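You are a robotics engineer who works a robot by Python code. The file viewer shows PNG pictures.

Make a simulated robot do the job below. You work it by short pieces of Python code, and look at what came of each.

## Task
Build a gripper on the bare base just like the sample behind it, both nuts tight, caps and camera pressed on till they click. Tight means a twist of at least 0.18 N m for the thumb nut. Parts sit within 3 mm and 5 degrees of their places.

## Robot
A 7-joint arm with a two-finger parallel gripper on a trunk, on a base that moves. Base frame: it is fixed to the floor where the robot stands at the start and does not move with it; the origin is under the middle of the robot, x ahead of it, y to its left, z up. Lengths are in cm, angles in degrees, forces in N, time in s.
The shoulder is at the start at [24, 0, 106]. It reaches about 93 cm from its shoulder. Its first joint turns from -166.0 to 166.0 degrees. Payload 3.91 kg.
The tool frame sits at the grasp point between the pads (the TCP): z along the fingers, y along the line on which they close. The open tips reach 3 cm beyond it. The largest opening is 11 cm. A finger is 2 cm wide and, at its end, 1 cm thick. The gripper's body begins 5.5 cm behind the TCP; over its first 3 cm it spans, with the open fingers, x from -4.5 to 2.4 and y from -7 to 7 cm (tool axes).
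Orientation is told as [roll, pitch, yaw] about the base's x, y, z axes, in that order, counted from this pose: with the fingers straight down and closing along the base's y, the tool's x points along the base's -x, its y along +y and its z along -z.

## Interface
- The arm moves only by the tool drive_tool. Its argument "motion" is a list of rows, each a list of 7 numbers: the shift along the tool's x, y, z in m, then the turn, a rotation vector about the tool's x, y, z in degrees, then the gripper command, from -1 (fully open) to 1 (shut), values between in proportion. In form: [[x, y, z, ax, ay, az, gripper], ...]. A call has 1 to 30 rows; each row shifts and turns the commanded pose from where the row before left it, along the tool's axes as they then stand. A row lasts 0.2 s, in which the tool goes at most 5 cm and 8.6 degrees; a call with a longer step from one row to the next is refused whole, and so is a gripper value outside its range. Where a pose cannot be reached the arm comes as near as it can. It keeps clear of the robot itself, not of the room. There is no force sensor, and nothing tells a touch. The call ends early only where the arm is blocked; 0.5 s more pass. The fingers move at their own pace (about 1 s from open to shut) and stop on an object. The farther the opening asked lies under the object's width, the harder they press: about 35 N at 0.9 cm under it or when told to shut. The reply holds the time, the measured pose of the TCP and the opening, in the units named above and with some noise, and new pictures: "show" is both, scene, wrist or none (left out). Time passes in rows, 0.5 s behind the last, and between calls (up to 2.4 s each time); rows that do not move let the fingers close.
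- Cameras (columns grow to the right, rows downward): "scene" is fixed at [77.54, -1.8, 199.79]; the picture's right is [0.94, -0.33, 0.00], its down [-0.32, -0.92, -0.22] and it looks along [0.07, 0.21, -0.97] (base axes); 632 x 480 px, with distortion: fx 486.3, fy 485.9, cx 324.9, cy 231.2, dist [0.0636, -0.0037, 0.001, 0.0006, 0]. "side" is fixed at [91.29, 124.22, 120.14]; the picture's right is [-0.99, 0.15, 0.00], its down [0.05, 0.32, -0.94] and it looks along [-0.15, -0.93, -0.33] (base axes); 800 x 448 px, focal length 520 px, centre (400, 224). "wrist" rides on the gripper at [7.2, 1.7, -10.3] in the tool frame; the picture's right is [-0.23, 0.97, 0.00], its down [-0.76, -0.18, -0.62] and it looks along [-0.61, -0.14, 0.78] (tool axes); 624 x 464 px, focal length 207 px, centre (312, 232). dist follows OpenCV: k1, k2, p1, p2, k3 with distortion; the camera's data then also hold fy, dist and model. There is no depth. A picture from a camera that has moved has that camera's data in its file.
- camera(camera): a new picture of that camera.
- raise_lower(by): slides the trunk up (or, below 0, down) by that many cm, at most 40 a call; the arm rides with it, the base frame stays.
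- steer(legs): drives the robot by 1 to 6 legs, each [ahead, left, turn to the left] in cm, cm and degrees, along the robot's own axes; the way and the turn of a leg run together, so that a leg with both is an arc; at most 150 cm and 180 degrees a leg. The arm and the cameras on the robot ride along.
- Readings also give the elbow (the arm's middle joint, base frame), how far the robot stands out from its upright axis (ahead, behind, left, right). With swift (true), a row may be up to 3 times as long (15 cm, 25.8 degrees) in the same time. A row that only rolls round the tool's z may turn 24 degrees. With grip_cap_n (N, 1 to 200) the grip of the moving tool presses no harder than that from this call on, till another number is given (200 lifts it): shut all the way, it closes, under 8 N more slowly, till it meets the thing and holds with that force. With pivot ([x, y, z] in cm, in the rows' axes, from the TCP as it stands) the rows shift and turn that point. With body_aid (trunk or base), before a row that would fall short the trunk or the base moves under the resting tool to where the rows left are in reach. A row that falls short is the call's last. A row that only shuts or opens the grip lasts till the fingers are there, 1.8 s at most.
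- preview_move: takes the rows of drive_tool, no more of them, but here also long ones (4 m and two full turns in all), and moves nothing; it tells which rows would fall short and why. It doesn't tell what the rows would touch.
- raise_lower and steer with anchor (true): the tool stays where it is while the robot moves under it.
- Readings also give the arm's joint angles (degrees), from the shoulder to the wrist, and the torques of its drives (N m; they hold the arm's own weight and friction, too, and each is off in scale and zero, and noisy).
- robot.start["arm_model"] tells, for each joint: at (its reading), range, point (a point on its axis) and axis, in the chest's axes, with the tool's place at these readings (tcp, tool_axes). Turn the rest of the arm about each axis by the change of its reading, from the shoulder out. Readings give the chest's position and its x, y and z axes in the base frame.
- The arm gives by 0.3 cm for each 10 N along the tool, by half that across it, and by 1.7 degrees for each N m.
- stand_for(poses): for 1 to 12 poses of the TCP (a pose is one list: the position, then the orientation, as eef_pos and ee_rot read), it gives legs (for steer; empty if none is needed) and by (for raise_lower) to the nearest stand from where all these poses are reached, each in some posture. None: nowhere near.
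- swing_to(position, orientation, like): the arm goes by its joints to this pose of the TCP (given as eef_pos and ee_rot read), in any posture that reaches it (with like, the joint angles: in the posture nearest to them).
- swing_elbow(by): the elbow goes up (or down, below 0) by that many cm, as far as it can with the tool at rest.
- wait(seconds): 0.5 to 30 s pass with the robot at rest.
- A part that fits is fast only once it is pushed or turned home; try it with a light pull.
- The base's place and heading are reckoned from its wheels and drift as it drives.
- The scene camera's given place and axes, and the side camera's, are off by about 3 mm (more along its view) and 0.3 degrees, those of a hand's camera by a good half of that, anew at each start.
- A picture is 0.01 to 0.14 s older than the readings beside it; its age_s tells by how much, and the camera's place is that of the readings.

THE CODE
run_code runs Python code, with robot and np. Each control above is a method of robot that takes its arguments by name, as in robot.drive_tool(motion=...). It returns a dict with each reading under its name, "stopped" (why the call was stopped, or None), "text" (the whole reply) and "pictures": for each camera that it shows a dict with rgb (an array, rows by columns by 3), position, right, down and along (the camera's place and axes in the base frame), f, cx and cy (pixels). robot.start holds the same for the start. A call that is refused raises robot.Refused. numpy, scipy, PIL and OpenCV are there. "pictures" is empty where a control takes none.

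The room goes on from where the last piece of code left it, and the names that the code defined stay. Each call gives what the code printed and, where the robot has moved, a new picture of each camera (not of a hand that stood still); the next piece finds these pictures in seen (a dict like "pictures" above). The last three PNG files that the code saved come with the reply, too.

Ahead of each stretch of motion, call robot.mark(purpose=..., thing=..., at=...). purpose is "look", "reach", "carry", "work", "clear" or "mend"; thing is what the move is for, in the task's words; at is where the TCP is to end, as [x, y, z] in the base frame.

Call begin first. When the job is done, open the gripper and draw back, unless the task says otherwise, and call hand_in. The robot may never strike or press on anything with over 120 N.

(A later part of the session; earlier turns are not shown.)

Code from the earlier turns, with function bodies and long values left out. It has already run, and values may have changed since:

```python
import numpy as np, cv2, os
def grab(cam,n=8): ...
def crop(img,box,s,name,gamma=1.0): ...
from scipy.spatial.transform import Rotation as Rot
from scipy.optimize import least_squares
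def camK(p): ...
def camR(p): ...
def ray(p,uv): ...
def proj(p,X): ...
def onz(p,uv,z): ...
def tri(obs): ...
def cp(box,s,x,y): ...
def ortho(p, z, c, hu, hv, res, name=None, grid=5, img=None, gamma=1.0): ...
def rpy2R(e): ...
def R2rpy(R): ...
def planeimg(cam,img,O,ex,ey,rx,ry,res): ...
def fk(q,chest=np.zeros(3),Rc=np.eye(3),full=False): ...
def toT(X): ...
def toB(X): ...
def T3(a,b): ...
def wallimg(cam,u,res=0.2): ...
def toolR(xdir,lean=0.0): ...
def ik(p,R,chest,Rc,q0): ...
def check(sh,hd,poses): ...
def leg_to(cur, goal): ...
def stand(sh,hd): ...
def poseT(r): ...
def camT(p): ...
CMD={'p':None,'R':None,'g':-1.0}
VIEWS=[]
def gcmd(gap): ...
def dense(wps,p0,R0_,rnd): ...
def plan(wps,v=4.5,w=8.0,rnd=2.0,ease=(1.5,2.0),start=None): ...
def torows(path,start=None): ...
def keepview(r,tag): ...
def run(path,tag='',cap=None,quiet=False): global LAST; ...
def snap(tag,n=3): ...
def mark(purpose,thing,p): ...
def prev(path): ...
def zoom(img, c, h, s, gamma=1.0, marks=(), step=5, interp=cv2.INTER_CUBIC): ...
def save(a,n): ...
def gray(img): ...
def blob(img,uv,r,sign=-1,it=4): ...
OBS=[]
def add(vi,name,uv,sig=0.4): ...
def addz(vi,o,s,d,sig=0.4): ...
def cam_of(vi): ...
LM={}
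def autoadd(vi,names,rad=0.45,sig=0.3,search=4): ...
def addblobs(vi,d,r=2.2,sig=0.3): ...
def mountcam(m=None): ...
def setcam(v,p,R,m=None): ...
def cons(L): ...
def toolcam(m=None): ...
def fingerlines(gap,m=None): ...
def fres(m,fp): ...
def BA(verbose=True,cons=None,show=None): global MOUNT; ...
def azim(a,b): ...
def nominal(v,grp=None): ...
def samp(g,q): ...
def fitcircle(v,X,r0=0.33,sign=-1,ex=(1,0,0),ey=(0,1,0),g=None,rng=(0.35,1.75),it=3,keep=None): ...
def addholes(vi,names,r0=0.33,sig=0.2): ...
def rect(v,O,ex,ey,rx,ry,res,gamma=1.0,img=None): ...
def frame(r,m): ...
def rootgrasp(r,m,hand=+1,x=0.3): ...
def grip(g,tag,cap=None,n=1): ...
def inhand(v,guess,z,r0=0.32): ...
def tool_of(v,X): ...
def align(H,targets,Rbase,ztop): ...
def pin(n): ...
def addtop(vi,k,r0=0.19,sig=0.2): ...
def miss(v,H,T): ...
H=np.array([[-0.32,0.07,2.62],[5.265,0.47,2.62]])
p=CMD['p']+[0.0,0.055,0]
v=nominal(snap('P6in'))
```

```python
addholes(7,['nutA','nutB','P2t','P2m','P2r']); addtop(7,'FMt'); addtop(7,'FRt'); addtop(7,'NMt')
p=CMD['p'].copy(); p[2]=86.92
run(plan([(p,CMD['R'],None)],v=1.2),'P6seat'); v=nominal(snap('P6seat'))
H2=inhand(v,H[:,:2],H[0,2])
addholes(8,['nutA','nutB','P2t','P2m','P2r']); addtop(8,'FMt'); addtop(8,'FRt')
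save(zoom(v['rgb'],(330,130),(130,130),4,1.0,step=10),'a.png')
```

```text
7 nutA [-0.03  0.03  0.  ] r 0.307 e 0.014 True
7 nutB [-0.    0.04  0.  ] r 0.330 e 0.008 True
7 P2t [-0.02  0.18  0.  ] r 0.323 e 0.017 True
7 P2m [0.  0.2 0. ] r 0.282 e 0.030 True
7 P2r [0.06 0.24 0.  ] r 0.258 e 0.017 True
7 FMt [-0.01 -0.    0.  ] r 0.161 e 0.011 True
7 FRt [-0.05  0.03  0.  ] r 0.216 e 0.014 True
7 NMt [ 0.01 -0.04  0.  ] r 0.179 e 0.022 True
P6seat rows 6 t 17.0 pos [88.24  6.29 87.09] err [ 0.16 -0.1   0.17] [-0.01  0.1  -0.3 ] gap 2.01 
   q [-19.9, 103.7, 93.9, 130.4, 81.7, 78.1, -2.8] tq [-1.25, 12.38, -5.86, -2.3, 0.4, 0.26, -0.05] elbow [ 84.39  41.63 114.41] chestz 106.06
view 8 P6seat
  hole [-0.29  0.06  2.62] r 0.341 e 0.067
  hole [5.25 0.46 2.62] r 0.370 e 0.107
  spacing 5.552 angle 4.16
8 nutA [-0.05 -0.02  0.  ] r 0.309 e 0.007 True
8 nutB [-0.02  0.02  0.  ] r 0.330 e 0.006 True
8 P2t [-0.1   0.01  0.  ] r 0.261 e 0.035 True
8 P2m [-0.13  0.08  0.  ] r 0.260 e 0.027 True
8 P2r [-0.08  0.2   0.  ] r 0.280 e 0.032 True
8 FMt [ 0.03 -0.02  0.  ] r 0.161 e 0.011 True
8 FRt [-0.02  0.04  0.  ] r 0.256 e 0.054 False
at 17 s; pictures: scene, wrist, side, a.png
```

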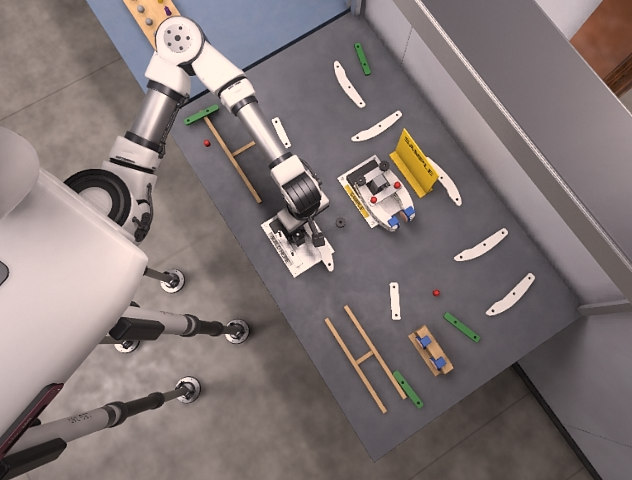

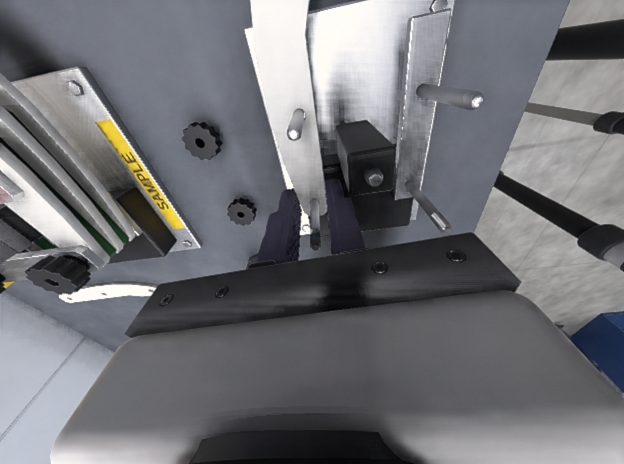

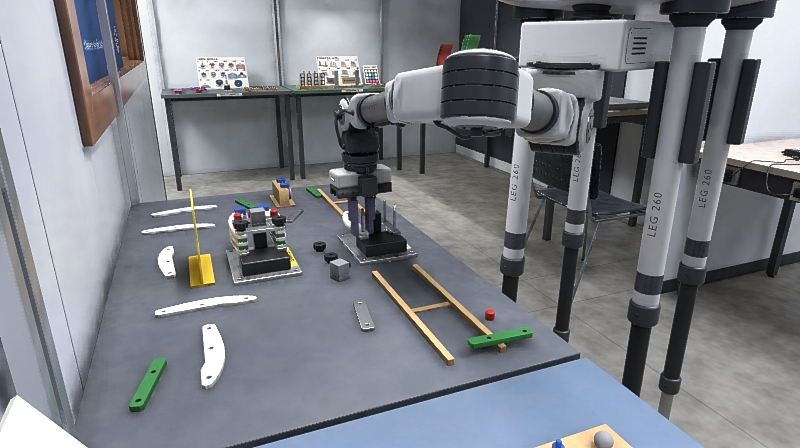

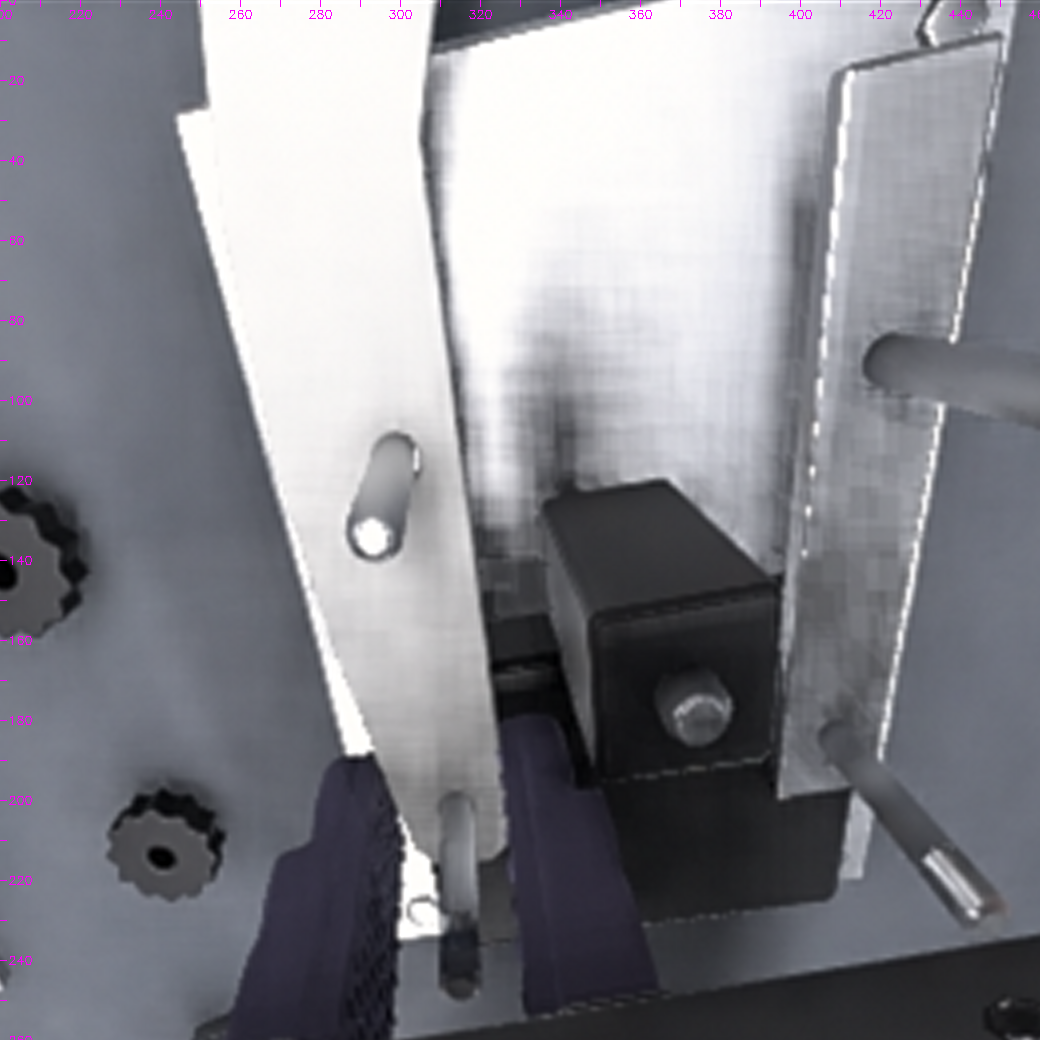

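```python
addtop(8,'NMt'); addz(8,(200,0),4,dict(cFF=(176,116),kN=(778,797,.6),NMb=(893,364,.5),NRb=(838,742,.6)))
def release(gap,thing,tag='open'):
    mark('clear',thing,CMD['p']+[0,0,7]); 
    return [(CMD['p'].copy(),CMD['R'].copy(),gcmd(gap))]
az=azim(LM['G4r'],LM['G4m']); ex,ey=frame(LM['G4r'],LM['G4m']); pg=LM['G4r']+0.3*ex; print(az,pg)
run(release(3.0,'finger plate'),'open')
c=CMD['p'].copy(); c[2]=94
mark('reach','green spacer',(pg[0],pg[1],84))
path=plan([(c,CMD['R'],None),((86,24,94),toolR(-50),gcmd(3.6)),((pg[0]+0.5,pg[1]-4,90),toolR(az),None),((pg[0],pg[1],87.5),toolR(az),None)],rnd=2.5)
prev(path); run(path,'G4hover'); v=nominal(snap('G4hover'))
addholes(9,['G4r','G4m','B1a','B1b'])
BA(False,cons,['FMt','FRt','NMt','NRt','FRb','peg','G4r','G4m'])
ex,ey=frame(LM['G4r'],LM['G4m']); save(rect(v,LM['G4r'],ex,-ey,(-3,10),(-3,3),0.0125),'a.png')
```

```text
8 NMt [ 0.12 -0.07  0.  ] r 0.164 e 0.026 True
-4.539475480561219 [77.97 46.48 81.58]
open rows 1 t 17.8 pos [88.15  6.32 86.96] err [ 0.07 -0.06  0.04] [-0.11  0.19  0.09] gap 3.02 
   q [-20.0, 103.7, 94.1, 130.5, 81.9, 78.0, -3.3] tq [-0.14, 13.49, -7.6, -2.0, 0.04, -0.06, -0.11] elbow [ 84.28  41.74 114.19] chestz 106.05
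every row is in reach
G4hover rows 15 t 21.3 pos [78.05 46.45 87.6 ] err [ 0.09 -0.04  0.1 ] [ 0.1  -0.01 -0.16] gap 3.59 
   q [-95.5, 102.0, 90.8, 136.0, 82.3, 80.9, -15.3] tq [0.03, 12.65, -6.37, -2.04, 0.19, -0.05, -0.14] elbow [ 43.46  55.14 113.09] chestz 105.84
view 9 G4hover
9 G4r [-0.01 -0.16  0.  ] r 0.336 e 0.007 True
9 G4m [ 0.02 -0.08  0.  ] r 0.338 e 0.004 True
mount [-0.03 -0.   -0.15 -0.02 -0.08  0.18] sd [0.04 0.03 0.08 0.1  0.11 0.1 ] grp [ 0.  0. -0. -0.  0.  0.  0.  0.  0. -0. -0. -0.]
0 d [-0.11 -0.01  0.01  0.03 -0.08 -0.03] rms 0.24 []
1 d [ 0.05  0.01  0.01 -0.12 -0.03  0.21] rms 0.21 []
2 d [-0.02  0.01 -0.05  0.15 -0.08  0.18] rms 0.18 []
3 d [-0.02 -0.02 -0.03  0.02  0.08  0.2 ] rms 0.04 []
4 d [-0.04  0.    0.03  0.07 -0.01 -0.36] rms 0.03 []
6 d [ 0.02 -0.04 -0.02 -0.04  0.07 -0.17] rms 0.33 [('kN', [1.4, -0.1])]
7 d [ 0.04 -0.01 -0.01 -0.02  0.08 -0.18] rms 0.06 []
8 d [-0.01 -0.    0.07 -0.11 -0.01 -0.17] rms 0.40 []
9 d [-0.01  0.04  0.    0.05  0.02 -0.04] rms 0.04 []
sc d [ 0.62  0.5  -0.33 -0.24 -0.43 -0.12] rms 0.10 []
sd d [ 0.18  0.13  0.01  0.39  0.01 -0.04] rms 0.17 []
FMt   [87.96  1.06 88.6 ] [0.04 0.04 0.09]
FRt   [88.    6.66 89.19] [0.03 0.04 0.09]
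NMt   [81.14  1.1  88.58] [0.04 0.04 0.09]
NRt   [81.2   6.68 89.18] [0.04 0.04 0.09]
FRb   [88.    6.66 83.84] [0.04 0.05 0.1 ]
peg   [84.59  3.88 88.01] [0.04 0.04 0.1 ]
G4r   [77.66 46.4  81.61] [0.05 0.06 0.1 ]
G4m   [83.23 46.02 81.61] [0.05 0.06 0.1 ]
at 21 s; pictures: scene, wrist, side, a.png
```

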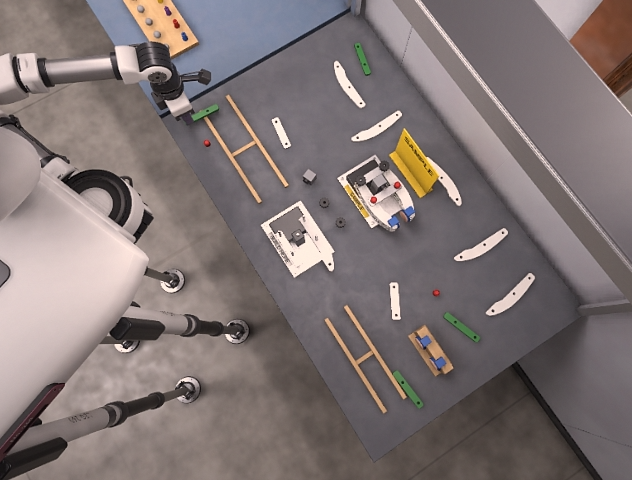

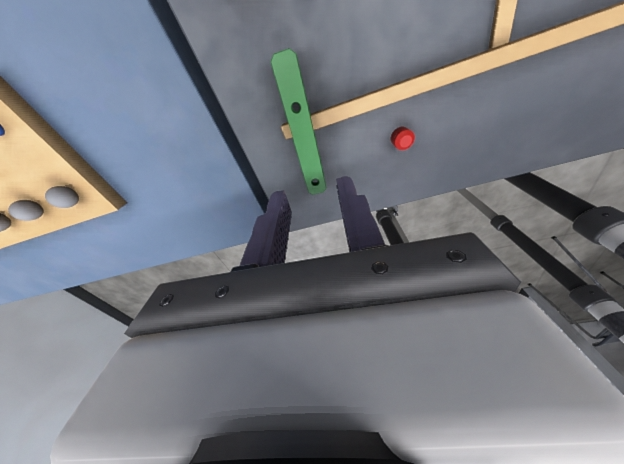

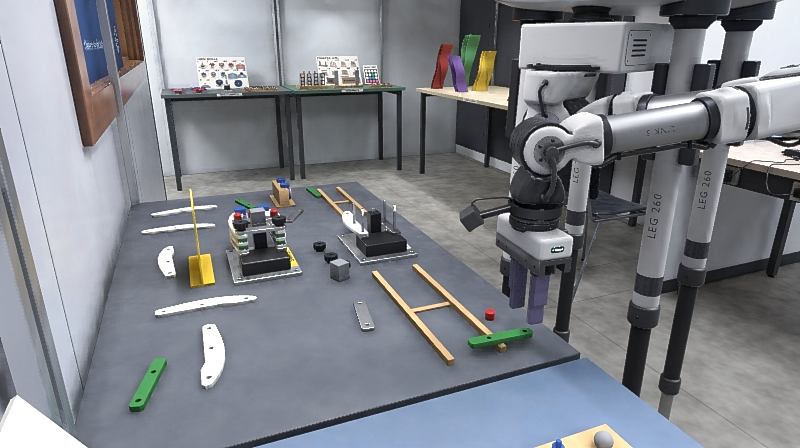

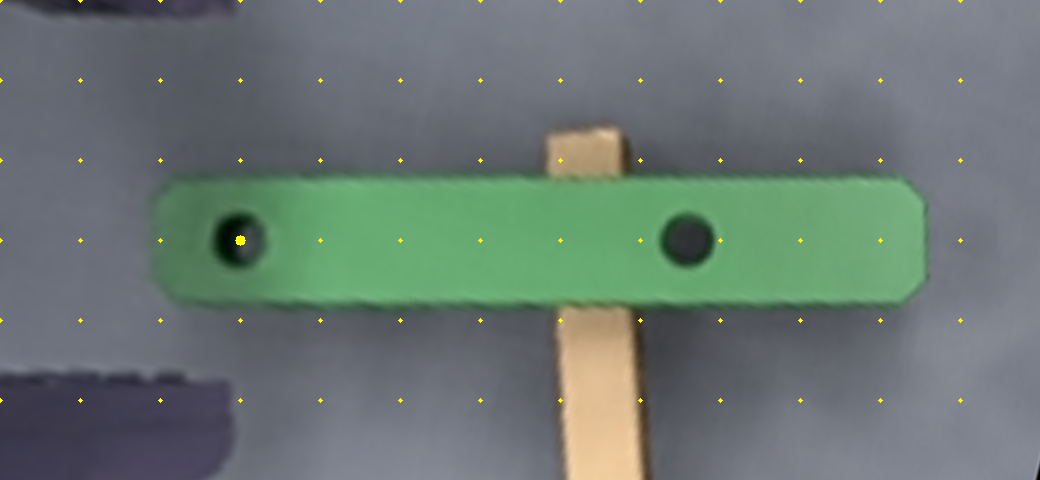

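```python
az=azim(LM['G4r'],LM['G4m']); ex,ey=frame(LM['G4r'],LM['G4m']); pg=LM['G4r']+0.3*ex; pg[2]=84.0
path=plan([(pg,toolR(az),gcmd(2.9))],v=2.0); path.append((path[-1][0],path[-1][1],gcmd(2.9))); path.append((path[-1][0],path[-1][1],1.0))
run(path,'G4grip',cap=20); v=nominal(snap('G4closed'))
H=inhand(v,[(-0.3,0),(5.3,0)],2.39)
save(zoom(v['rgb'],(310,130),(100,130),4,1.0,step=10),'a.png')
```

```text
G4grip rows 6 t 23.9 pos [78.04 46.41 83.95] err [ 0.08  0.03 -0.05] [ 0.2  -0.01  0.13] gap 1.54 
   q [-94.3, 99.9, 96.5, 136.2, 87.8, 78.4, -17.6] tq [0.07, 12.5, -6.53, -1.57, 0.06, -0.02, -0.06] elbow [ 43.79  55.73 111.78] chestz 105.84
view 10 G4closed
  hole [-0.28 -0.01  2.39] r 0.337 e 0.033
  hole [ 5.32 -0.03  2.39] r 0.342 e 0.005
  spacing 5.596 angle -0.23
at 24 s; pictures: scene, wrist, side, a.png
```

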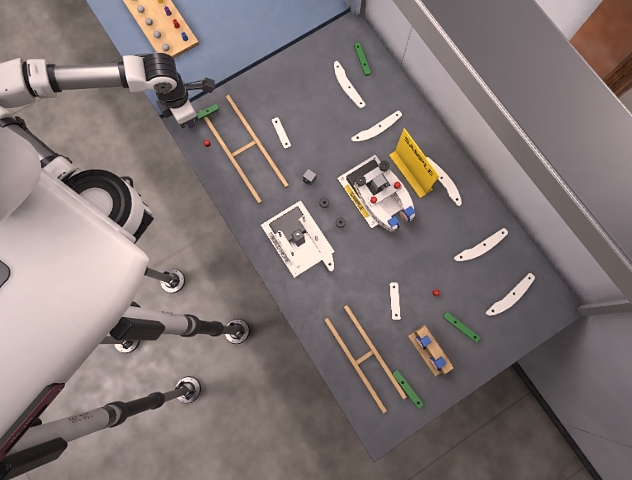

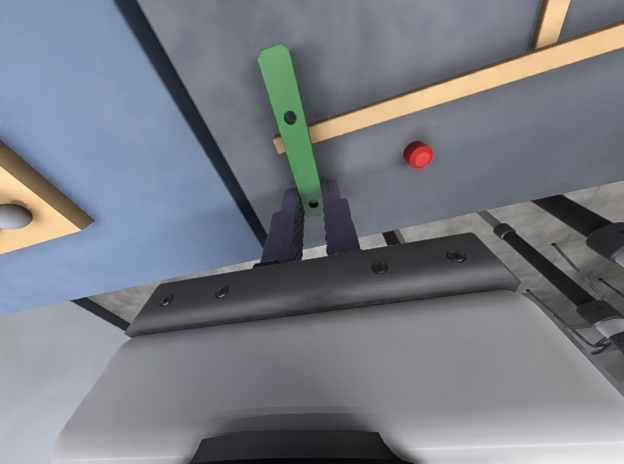

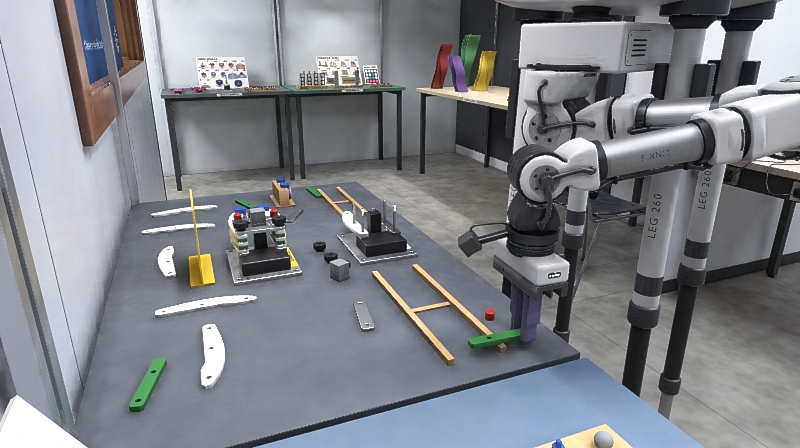

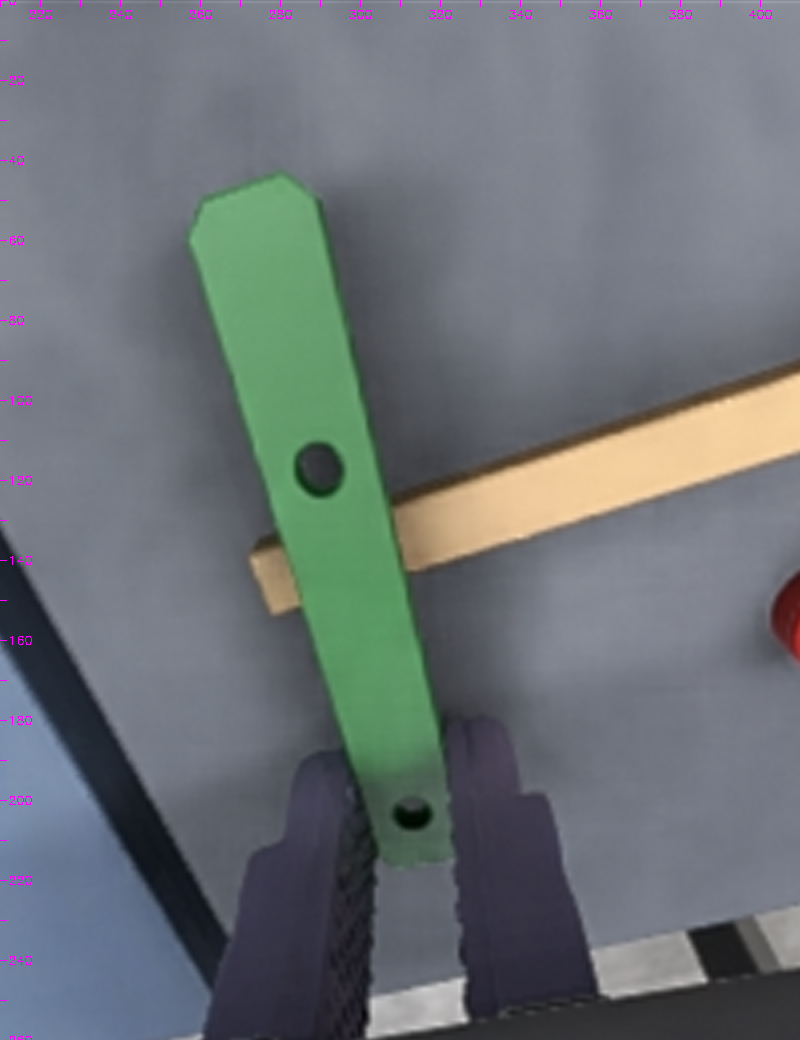

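```python
def locate(vi):
    v=VIEWS[vi]; ob=[o for o in OBS if o[0]==vi]; X=np.array([LM[o[1]] for o in ob]); uv=np.array([o[2] for o in ob]); sg=np.array([o[3] for o in ob])[:,None]
    nominal(v,v.get('grp')); p0,R0_=v['pose']
    def f(d):
        v['pose']=(p0+d[:3],Rot.from_rotvec(np.radians(d[3:])).as_matrix()@R0_); setcam(v,*v['pose'])
        return np.r_[d[:3]/v.get('sp',0.06),d[3:]/np.array([0.15,0.15,0.3]),((proj(v,X)-uv)/sg).ravel()]
    s=least_squares(f,np.zeros(6),loss='soft_l1',f_scale=2); r=f(s.x); v['d']=s.x
    print('locate',vi,s.x,'res',dict(zip([o[1] for o in ob],np.round(r[6:].reshape(-1,2)*sg,1).tolist())))
H[0,0]=-0.285
p,R=align(H,[pin('FR'),pin('FM')],toolR(-90),90.5); print(p)
mark('carry','green spacer',(p[0],p[1],87.4))
c=CMD['p']
run(plan([(c+[0,0,3],CMD['R'],None),((85,26,93),toolR(-50),None),((88,14,94),R,None),(p+[0,2,0.6],R,None),(p,R,None)],rnd=3),'G4carry'); v=nominal(snap('G4over')); vi=len(VIEWS)-1
H2=inhand(v,H[:,:2],H[0,2])
addholes(vi,['nutA','nutB','P2t','P2m','P2r']); addtop(vi,'NMt'); locate(vi); miss(v,H,[pin('FR'),pin('FM')])
save(zoom(v['rgb'],(310,120),(110,120),5,1.0,step=10,marks=[proj(v,LM[k]) for k in ('NMt','NRt','peg','cFF','cFR','cNR','cNF','nutA','nutB','kN','NMb','FMt','FRt')]),'a.png')
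```

```text
[87.99  6.38 92.89]
G4carry rows 15 t 27.3 pos [88.08  6.35 92.98] err [ 0.09 -0.03  0.09] [ 0.3  -0.1  -0.05] gap 1.54 
   q [-21.6, 107.3, 84.8, 129.2, 73.4, 83.3, 2.9] tq [-0.83, 12.35, -7.59, -3.22, 0.13, -0.09, 0.03] elbow [ 83.18  42.14 116.81] chestz 105.8
view 11 G4over
  hole [-0.31 -0.02  2.39] r 0.304 e 0.101
  hole [ 5.33 -0.03  2.39] r 0.356 e 0.045
  spacing 5.639 angle -0.11
11 nutA [-0.06 -0.18  0.  ] r 0.301 e 0.008 True
11 nutB [-0.05 -0.17  0.  ] r 0.323 e 0.011 True
11 P2t [-0.19 -0.28  0.  ] r 0.285 e 0.021 True
11 P2m [-0.22 -0.33  0.  ] r 0.283 e 0.024 True
11 P2r [-0.26 -0.33  0.  ] r 0.259 e 0.020 True
11 NMt [-0.07 -0.11  0.  ] r 0.187 e 0.025 True
locate 11 [ 0.03  0.11 -0.01  0.24 -0.14  0.09] res {'nutA': [0.0, 0.0], 'nutB': [0.1, -0.0], 'P2t': [-0.2, 0.0], 'P2m': [0.1, 0.1], 'P2r': [-0.0, -0.0], 'NMt': [-0.1, 0.0]}
holes [[88.04  6.78 90.49]
 [88.01  1.18 90.47]] 
pin-hole [-0.04 -0.12 -0.05 -0.11] yaw err -0.09
at 27 s; pictures: scene, wrist, side, a.png
```

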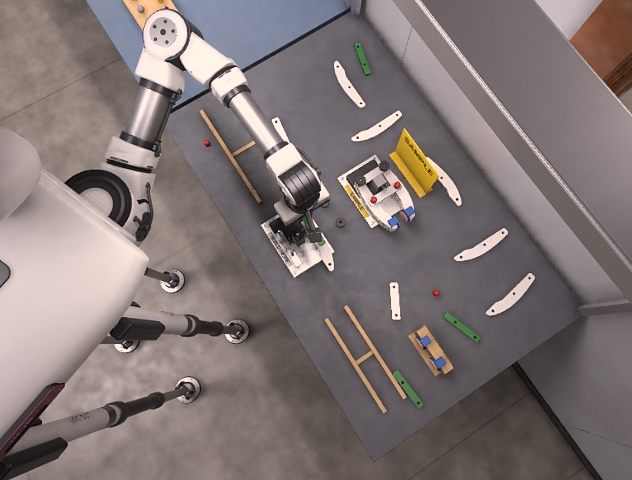

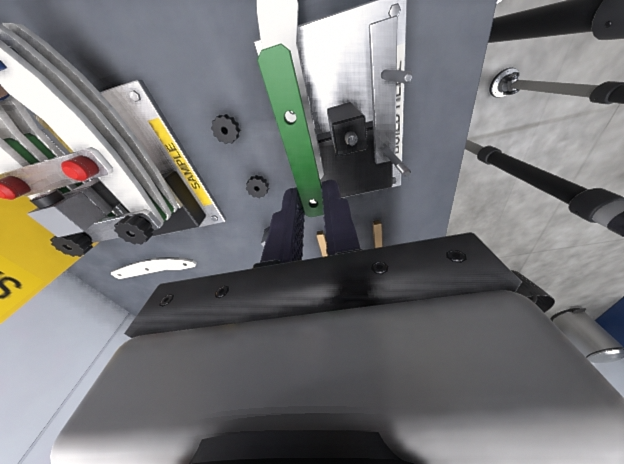

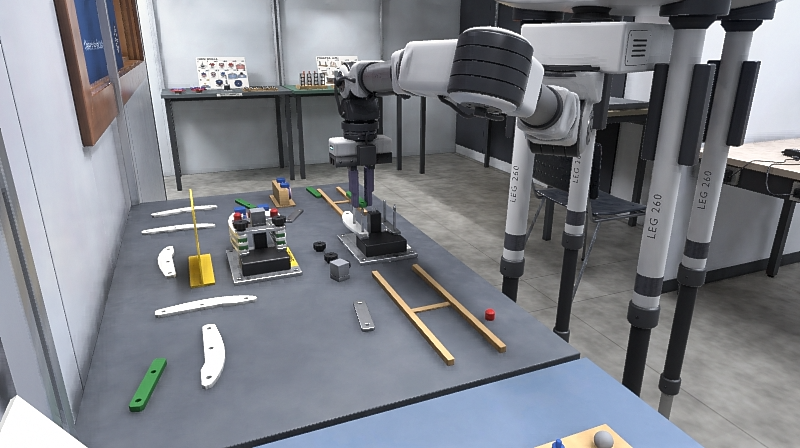

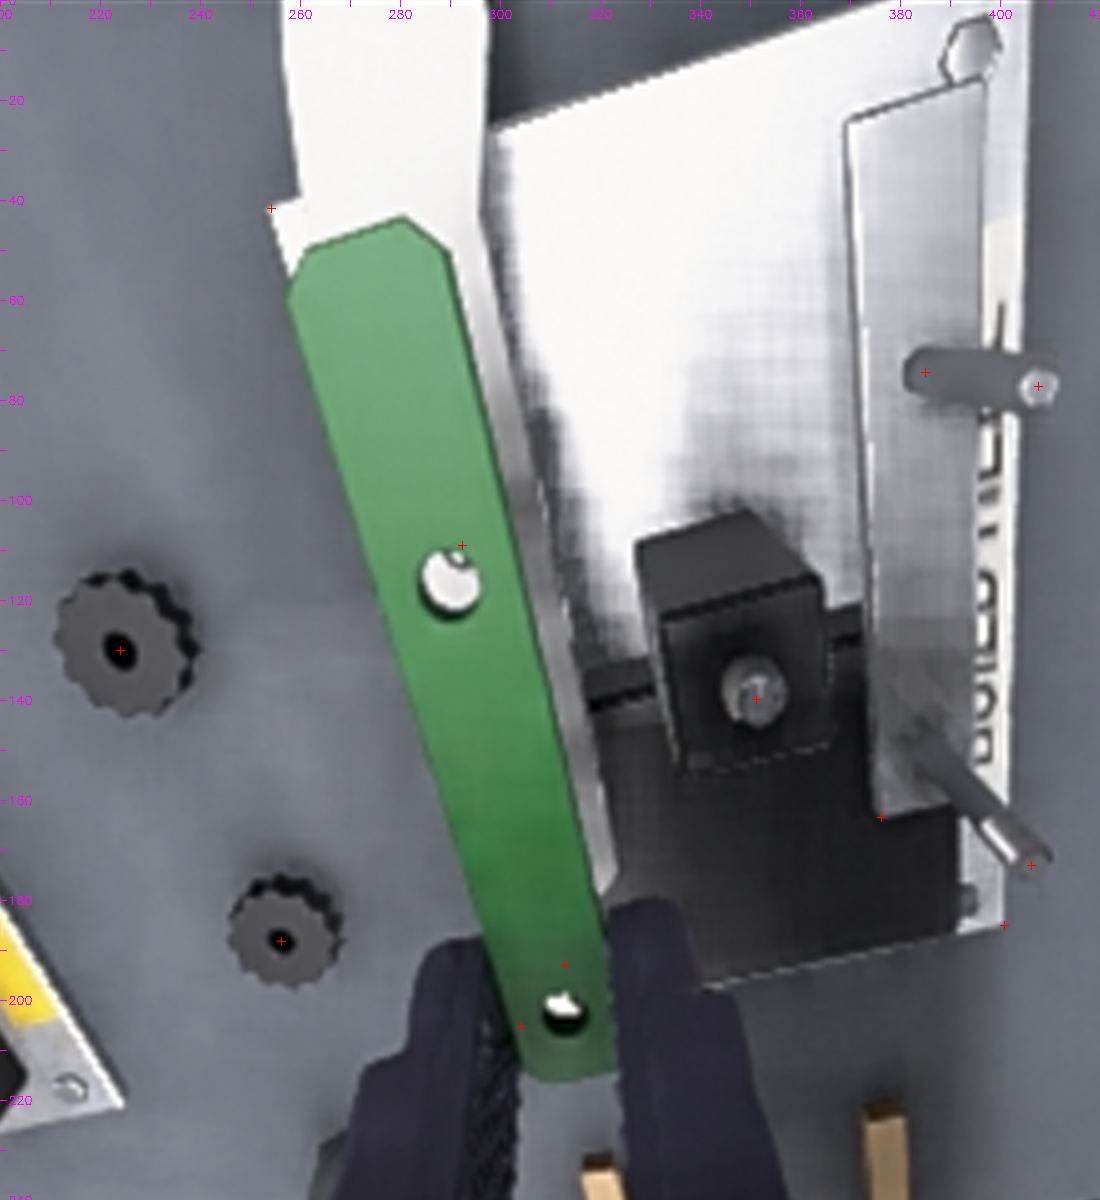

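```python
def ease_in(dxy,depth,tag,first=0.25,v=0.5,dyaw=0):
    p=CMD['p']+np.r_[dxy,0]; R=Rot.from_euler('z',dyaw,degrees=True).as_matrix()@CMD['R']
    path=[(p+[0,0,-first],R,CMD['g'])]+plan([(p+[0,0,-depth],R,None)],v=v,ease=(1,1),start=(p+[0,0,-first],R,CMD['g']))
    run(path,tag); return nominal(snap(tag),CURG)
CURG=None
v=ease_in([-0.045,-0.11],2.0,'G4in'); vi=len(VIEWS)-1
H2=inhand(v,H[:,:2],H[0,2])
addholes(vi,['nutA','nutB','P2t','P2m','P2r']); addtop(vi,'NMt'); locate(vi); miss(v,H,[pin('FR'),pin('FM')])
save(zoom(v['rgb'],(310,120),(110,120),4,1.0,step=10),'a.png')
```

```text
G4in rows 6 t 28.9 pos [88.1   6.33 90.95] err [0.16 0.07 0.06] [ 0.2  -0.1   0.05] gap 1.54 
   q [-20.9, 106.2, 87.6, 129.9, 76.1, 81.7, 2.0] tq [1.02, 13.03, -7.48, -2.14, 0.14, -0.37, -0.12] elbow [ 83.64  41.66 116.2 ] chestz 105.8
view 12 G4in
  hole [-0.29  0.01  2.39] r 0.228 e 0.053
  hole [ 5.32 -0.02  2.39] r 0.345 e 0.032
  spacing 5.609 angle -0.31
12 nutA [-0.11 -0.15  0.  ] r 0.307 e 0.016 True
12 nutB [-0.1  -0.13  0.  ] r 0.328 e 0.010 True
12 P2t [-0.26 -0.27  0.  ] r 0.277 e 0.013 True
12 P2m [-0.29 -0.28  0.  ] r 0.283 e 0.030 True
12 P2r [-0.36 -0.3   0.  ] r 0.249 e 0.021 True
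12 NMt [-0.1  -0.08  0.  ] r 0.178 e 0.022 True
locate 12 [ 0.07  0.08  0.    0.22 -0.16  0.06] res {'nutA': [0.0, 0.0], 'nutB': [0.1, 0.0], 'P2t': [-0.1, 0.0], 'P2m': [0.0, -0.0], 'P2r': [-0.0, 0.0], 'NMt': [-0.0, -0.0]}
holes [[88.03  6.65 88.5 ]
 [88.01  1.04 88.48]] 
pin-hole [-0.03  0.01 -0.04  0.02] yaw err -0.06
at 29 s; pictures: scene, wrist, side, a.png
```

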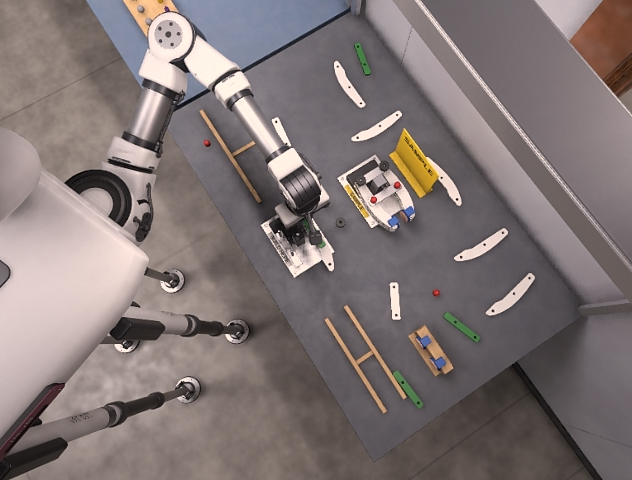

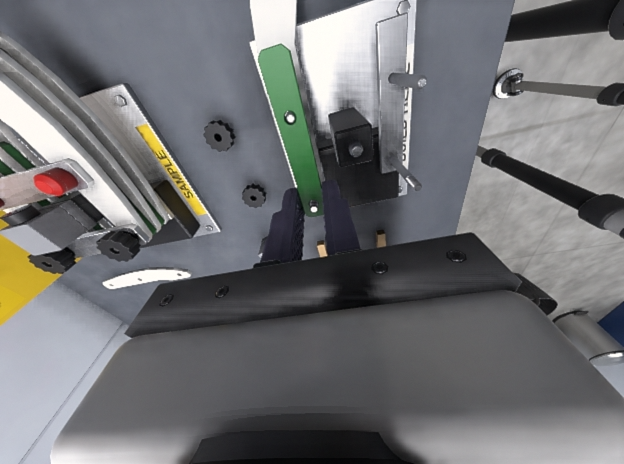

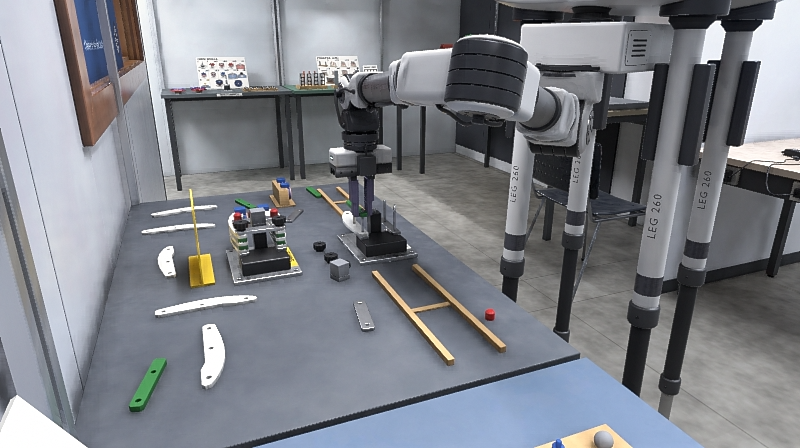

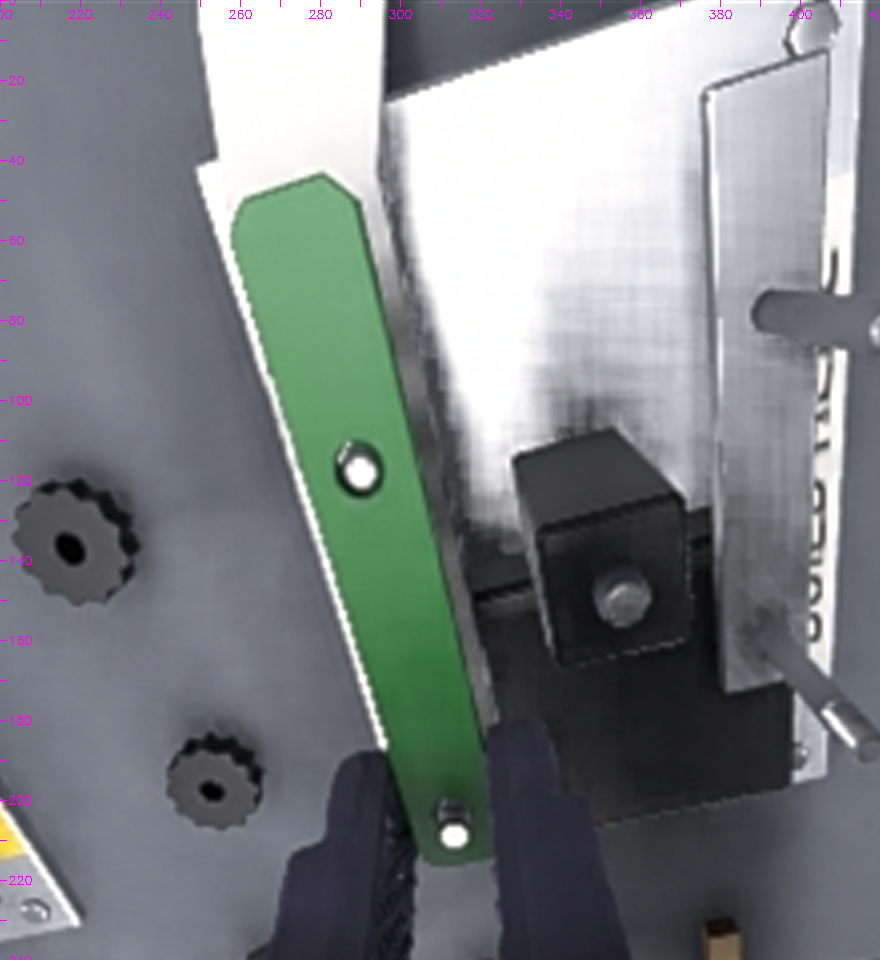

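```python
def seat_open(z,gap,thing,dxy=(0,0),v=1.2):
    p=CMD['p']+np.r_[dxy,0]; p[2]=z
    run(plan([(p,CMD['R'],None)],v=v),'seat'); vv=nominal(snap('seat'),CURG); return vv
v=seat_open(87.45,2.8,'green spacer',(-0.02,0.01))
H2=inhand(v,H[:,:2],H[0,2])
a=zoom(v['rgb'],(330,130),(130,130),3,1.0,step=10); save(a,'a.png')
if abs(H2[1,0]-H[1,0])<0.1:
    run(release(2.8,'green spacer'),'open')
    pg,az=rootgrasp(LM['P1r'],LM['P1m']); print(pg,az)
    c=CMD['p'].copy(); c[2]=94
    mark('reach','finger plate',(pg[0],pg[1],83))
    path=plan([(c,CMD['R'],None),((100,21,94),toolR(-5),gcmd(4.0)),((pg[0]-2,pg[1],89.5),toolR(az-10),None),((pg[0],pg[1],87),toolR(az),None)],rnd=2.5,w=8.5)
    prev(path); run(path,'P1hover'); v=nominal(snap('P1hover')); vi=len(VIEWS)-1
    addholes(vi,['P1r','P1m','G1r','G1m'])
```

```text
seat rows 5 t 30.2 pos [87.98  6.27 87.66] err [ 0.06 -0.01  0.21] [ 0.3  -0.   -0.05] gap 1.54 
   q [-19.9, 104.1, 92.6, 130.6, 80.8, 79.2, 1.0] tq [0.81, 12.18, -6.2, -2.91, 0.34, -0.6, -0.07] elbow [ 84.26  41.61 114.42] chestz 105.81
view 13 seat
  hole [-0.26 -0.1   2.39] r 0.295 e 0.084
  hole [ 5.34 -0.05  2.39] r 0.342 e 0.061
  spacing 5.604 angle 0.55
open rows 1 t 31.0 pos [87.95  6.31 87.44] err [ 0.03  0.03 -0.01] [ 0.3  -0.   -0.05] gap 2.73 
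   q [-19.9, 104.1, 92.7, 130.6, 80.9, 79.1, 1.0] tq [-0.01, 12.61, -7.12, -2.73, 0.09, -0.02, -0.03] elbow [ 84.34  41.48 114.33] chestz 105.79
[118.45  26.76  80.44] 93.42898174719718
every row is in reach
P1hover rows 25 t 36.5 pos [118.48  26.88  87.09] err [0.04 0.13 0.09] [ 0.09  0.11 -0.03] gap 3.94 
   q [-16.8, 103.6, 108.3, 68.3, 70.3, 78.7, -121.1] tq [-0.39, 20.36, -7.51, -3.75, 0.22, 0.05, -0.11] elbow [ 85.39  40.04 113.84] chestz 106.09
view 14 P1hover
14 P1r [ 0.11 -0.17  0.  ] r 0.303 e 0.010 True
14 P1m [ 0.1  -0.15  0.  ] r 0.304 e 0.009 True
14 G1m [ 0.09 -0.15  0.  ] r 0.331 e 0.006 True
at 37 s; pictures: scene, wrist, side, a.png
```

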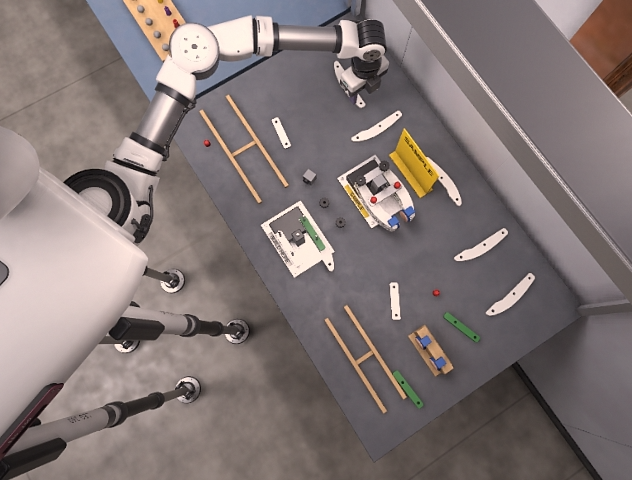

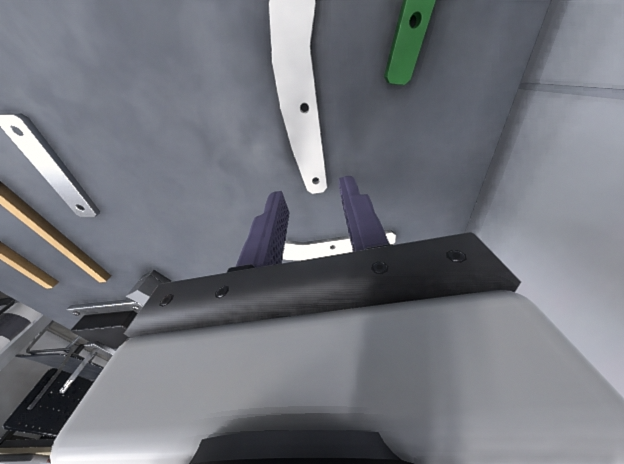

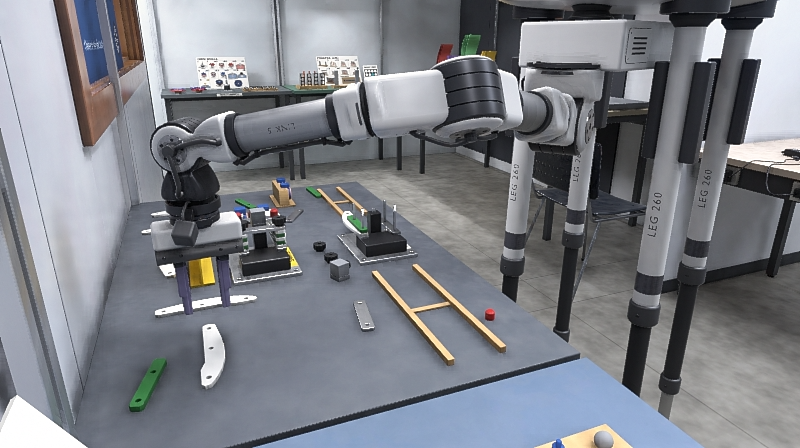

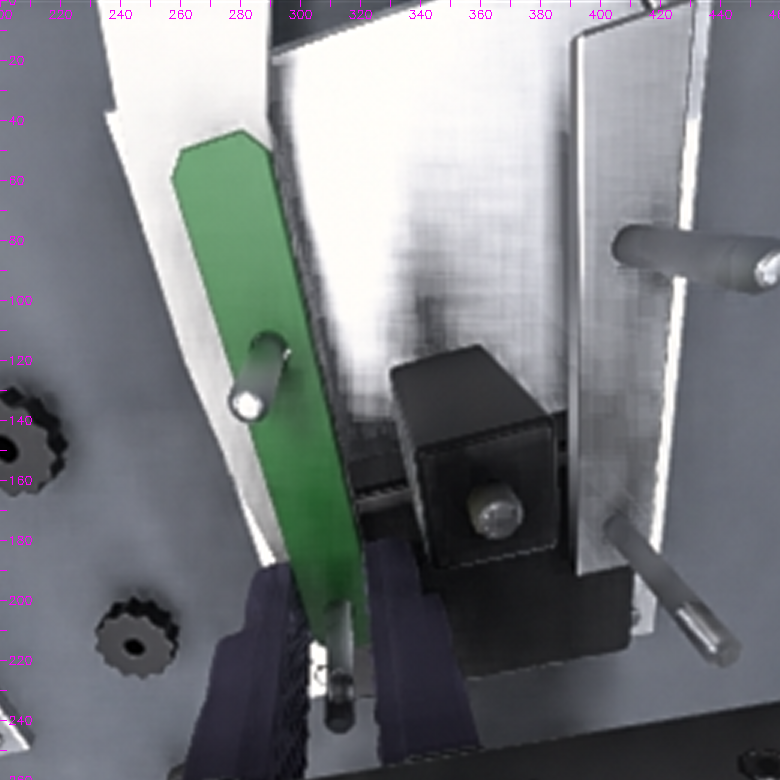

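```python
print('wall foot',onz(v,[(552,0),(520,86),(470,228)],79.92))
def seenpos(v,k,r0=0.32): return fitcircle(v,LM[k],r0,it=5)[0]
a,b=seenpos(v,'P1r'),seenpos(v,'P1m')
pg,az=rootgrasp(a,b); pg[2]=83.0
def down_grip(pg,R,gap,tag,cap=20,v=2.0,via=[]):
    path=plan(via+[(pg,R,gcmd(gap))],v=v); path.append((path[-1][0],path[-1][1],gcmd(gap))); path.append((path[-1][0],path[-1][1],1.0))
    run(path,tag,cap=cap); return nominal(snap(tag),CURG)
v=down_grip(pg,toolR(az),3.3,'P1grip')
H=inhand(v,[(-0.3,0.07),(5.28,0.47)],2.60)
save(zoom(v['rgb'],(310,130),(100,130),3,1.0,step=10),'a.png')
```

```text
wall foot [[133.7   34.6   79.92]
 [133.7   30.52  79.92]
 [134.    17.89  79.92]]
P1grip rows 6 t 39.1 pos [118.55  26.7   83.05] err [-0.    0.12  0.05] [-0.09 -0.21  0.12] gap 2.03 
   q [-16.3, 100.5, 110.2, 68.2, 72.3, 75.4, -121.5] tq [-0.27, 21.87, -7.38, -2.95, 0.11, -0.07, -0.03] elbow [ 86.15  40.42 111.79] chestz 106.09
view 15 P1grip
  hole [-0.36  0.05  2.6 ] r 0.324 e 0.007
  hole [5.21 0.5  2.6 ] r 0.326 e 0.025
  spacing 5.588 angle 4.68
at 39 s; pictures: scene, wrist, side, a.png
```

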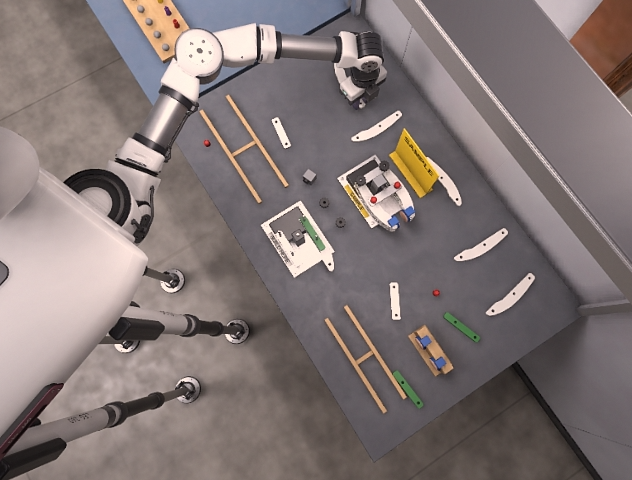

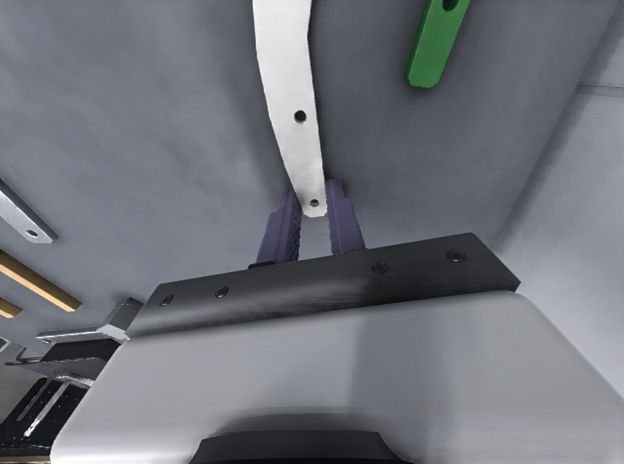

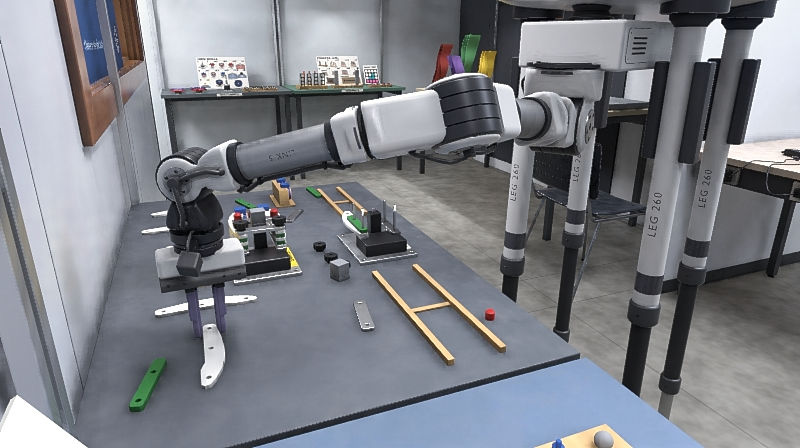

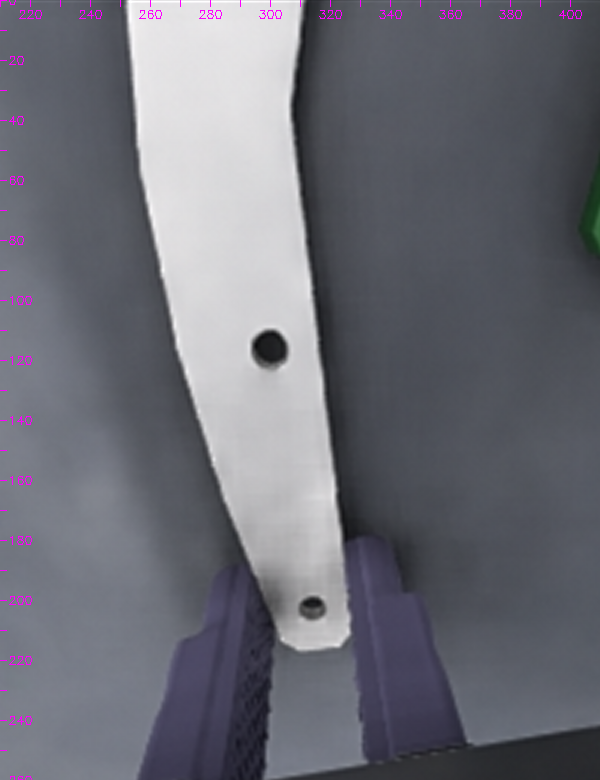

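```python
p,R=align(H,[pin('FR'),pin('FM')],toolR(-86),90.3); print(p)
mark('carry','finger plate',(p[0],p[1],88.1))
c=CMD['p']
path=plan([(c+[-0.5,0,3],CMD['R'],None),((109,29,91),toolR(45),None),((98,26,94.5),toolR(-10),None),((89,15,94.5),toolR(-80),None),(p+[0,2,0.6],R,None),(p,R,None)],rnd=3,w=8.5)
prev(path); run(path,'P1carry'); v=nominal(snap('P1over')); vi=len(VIEWS)-1
def farcheck(v,H,tag='a.png',holes=['nutA','nutB','P2t','P2m','P2r'],tops=['NMt'],T=('FR','FM')):
    vi=len(VIEWS)-1
    H2=inhand(v,H[:,:2],H[0,2])
    addholes(vi,holes)
    for t in tops: addtop(vi,t)
    locate(vi); e=miss(v,H,[pin(t) for t in T])
    save(zoom(v['rgb'],(310,120),(130,120),4,1.0,step=10,marks=[proj(v,LM[k]) for k in ('NMt','NRt','peg','cFF','cFR','cNR','cNF','nutA','nutB','kN','NMb','FMt','FRt')]),tag)
    return e
e=farcheck(v,H)
```

```text
[88.07  6.3  92.9 ]
every row is in reach
P1carry rows 25 t 44.6 pos [88.23  6.23 93.04] err [ 0.16 -0.07  0.14] [-0.39 -0.13  0.33] gap 2.03 
   q [-21.5, 105.6, 84.4, 129.2, 74.5, 84.1, -2.6] tq [-0.2, 12.47, -7.52, -3.44, 0.15, -0.1, -0.03] elbow [ 83.63  42.01 115.95] chestz 106.05
view 16 P1over
  hole [-0.35  0.07  2.6 ] r 0.323 e 0.045
  hole [5.2  0.51 2.6 ] r 0.318 e 0.041
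  spacing 5.571 angle 4.51
16 nutA [-0.11 -0.02  0.  ] r 0.312 e 0.010 True
16 nutB [-0.16 -0.03  0.  ] r 0.333 e 0.010 True
16 P2t [-0.09 -0.13  0.  ] r 0.277 e 0.023 True
16 P2m [-0.09 -0.21  0.  ] r 0.256 e 0.029 True
16 P2r [-0.13 -0.23  0.  ] r 0.267 e 0.029 True
16 NMt [-0.14  0.03  0.  ] r 0.182 e 0.021 True
locate 16 [ 0.1   0.01  0.   -0.09 -0.09  0.32] res {'nutA': [0.0, -0.1], 'nutB': [-0.1, -0.1], 'P2t': [-0.1, -0.0], 'P2m': [0.2, 0.1], 'P2r': [0.0, 0.0], 'NMt': [-0.0, 0.1]}
holes [[88.1   6.66 90.3 ]
 [88.1   1.07 90.31]] 
pin-hole [-0.11 -0.   -0.14 -0.01] yaw err -0.32
at 45 s; pictures: scene, wrist, side, a.png
```

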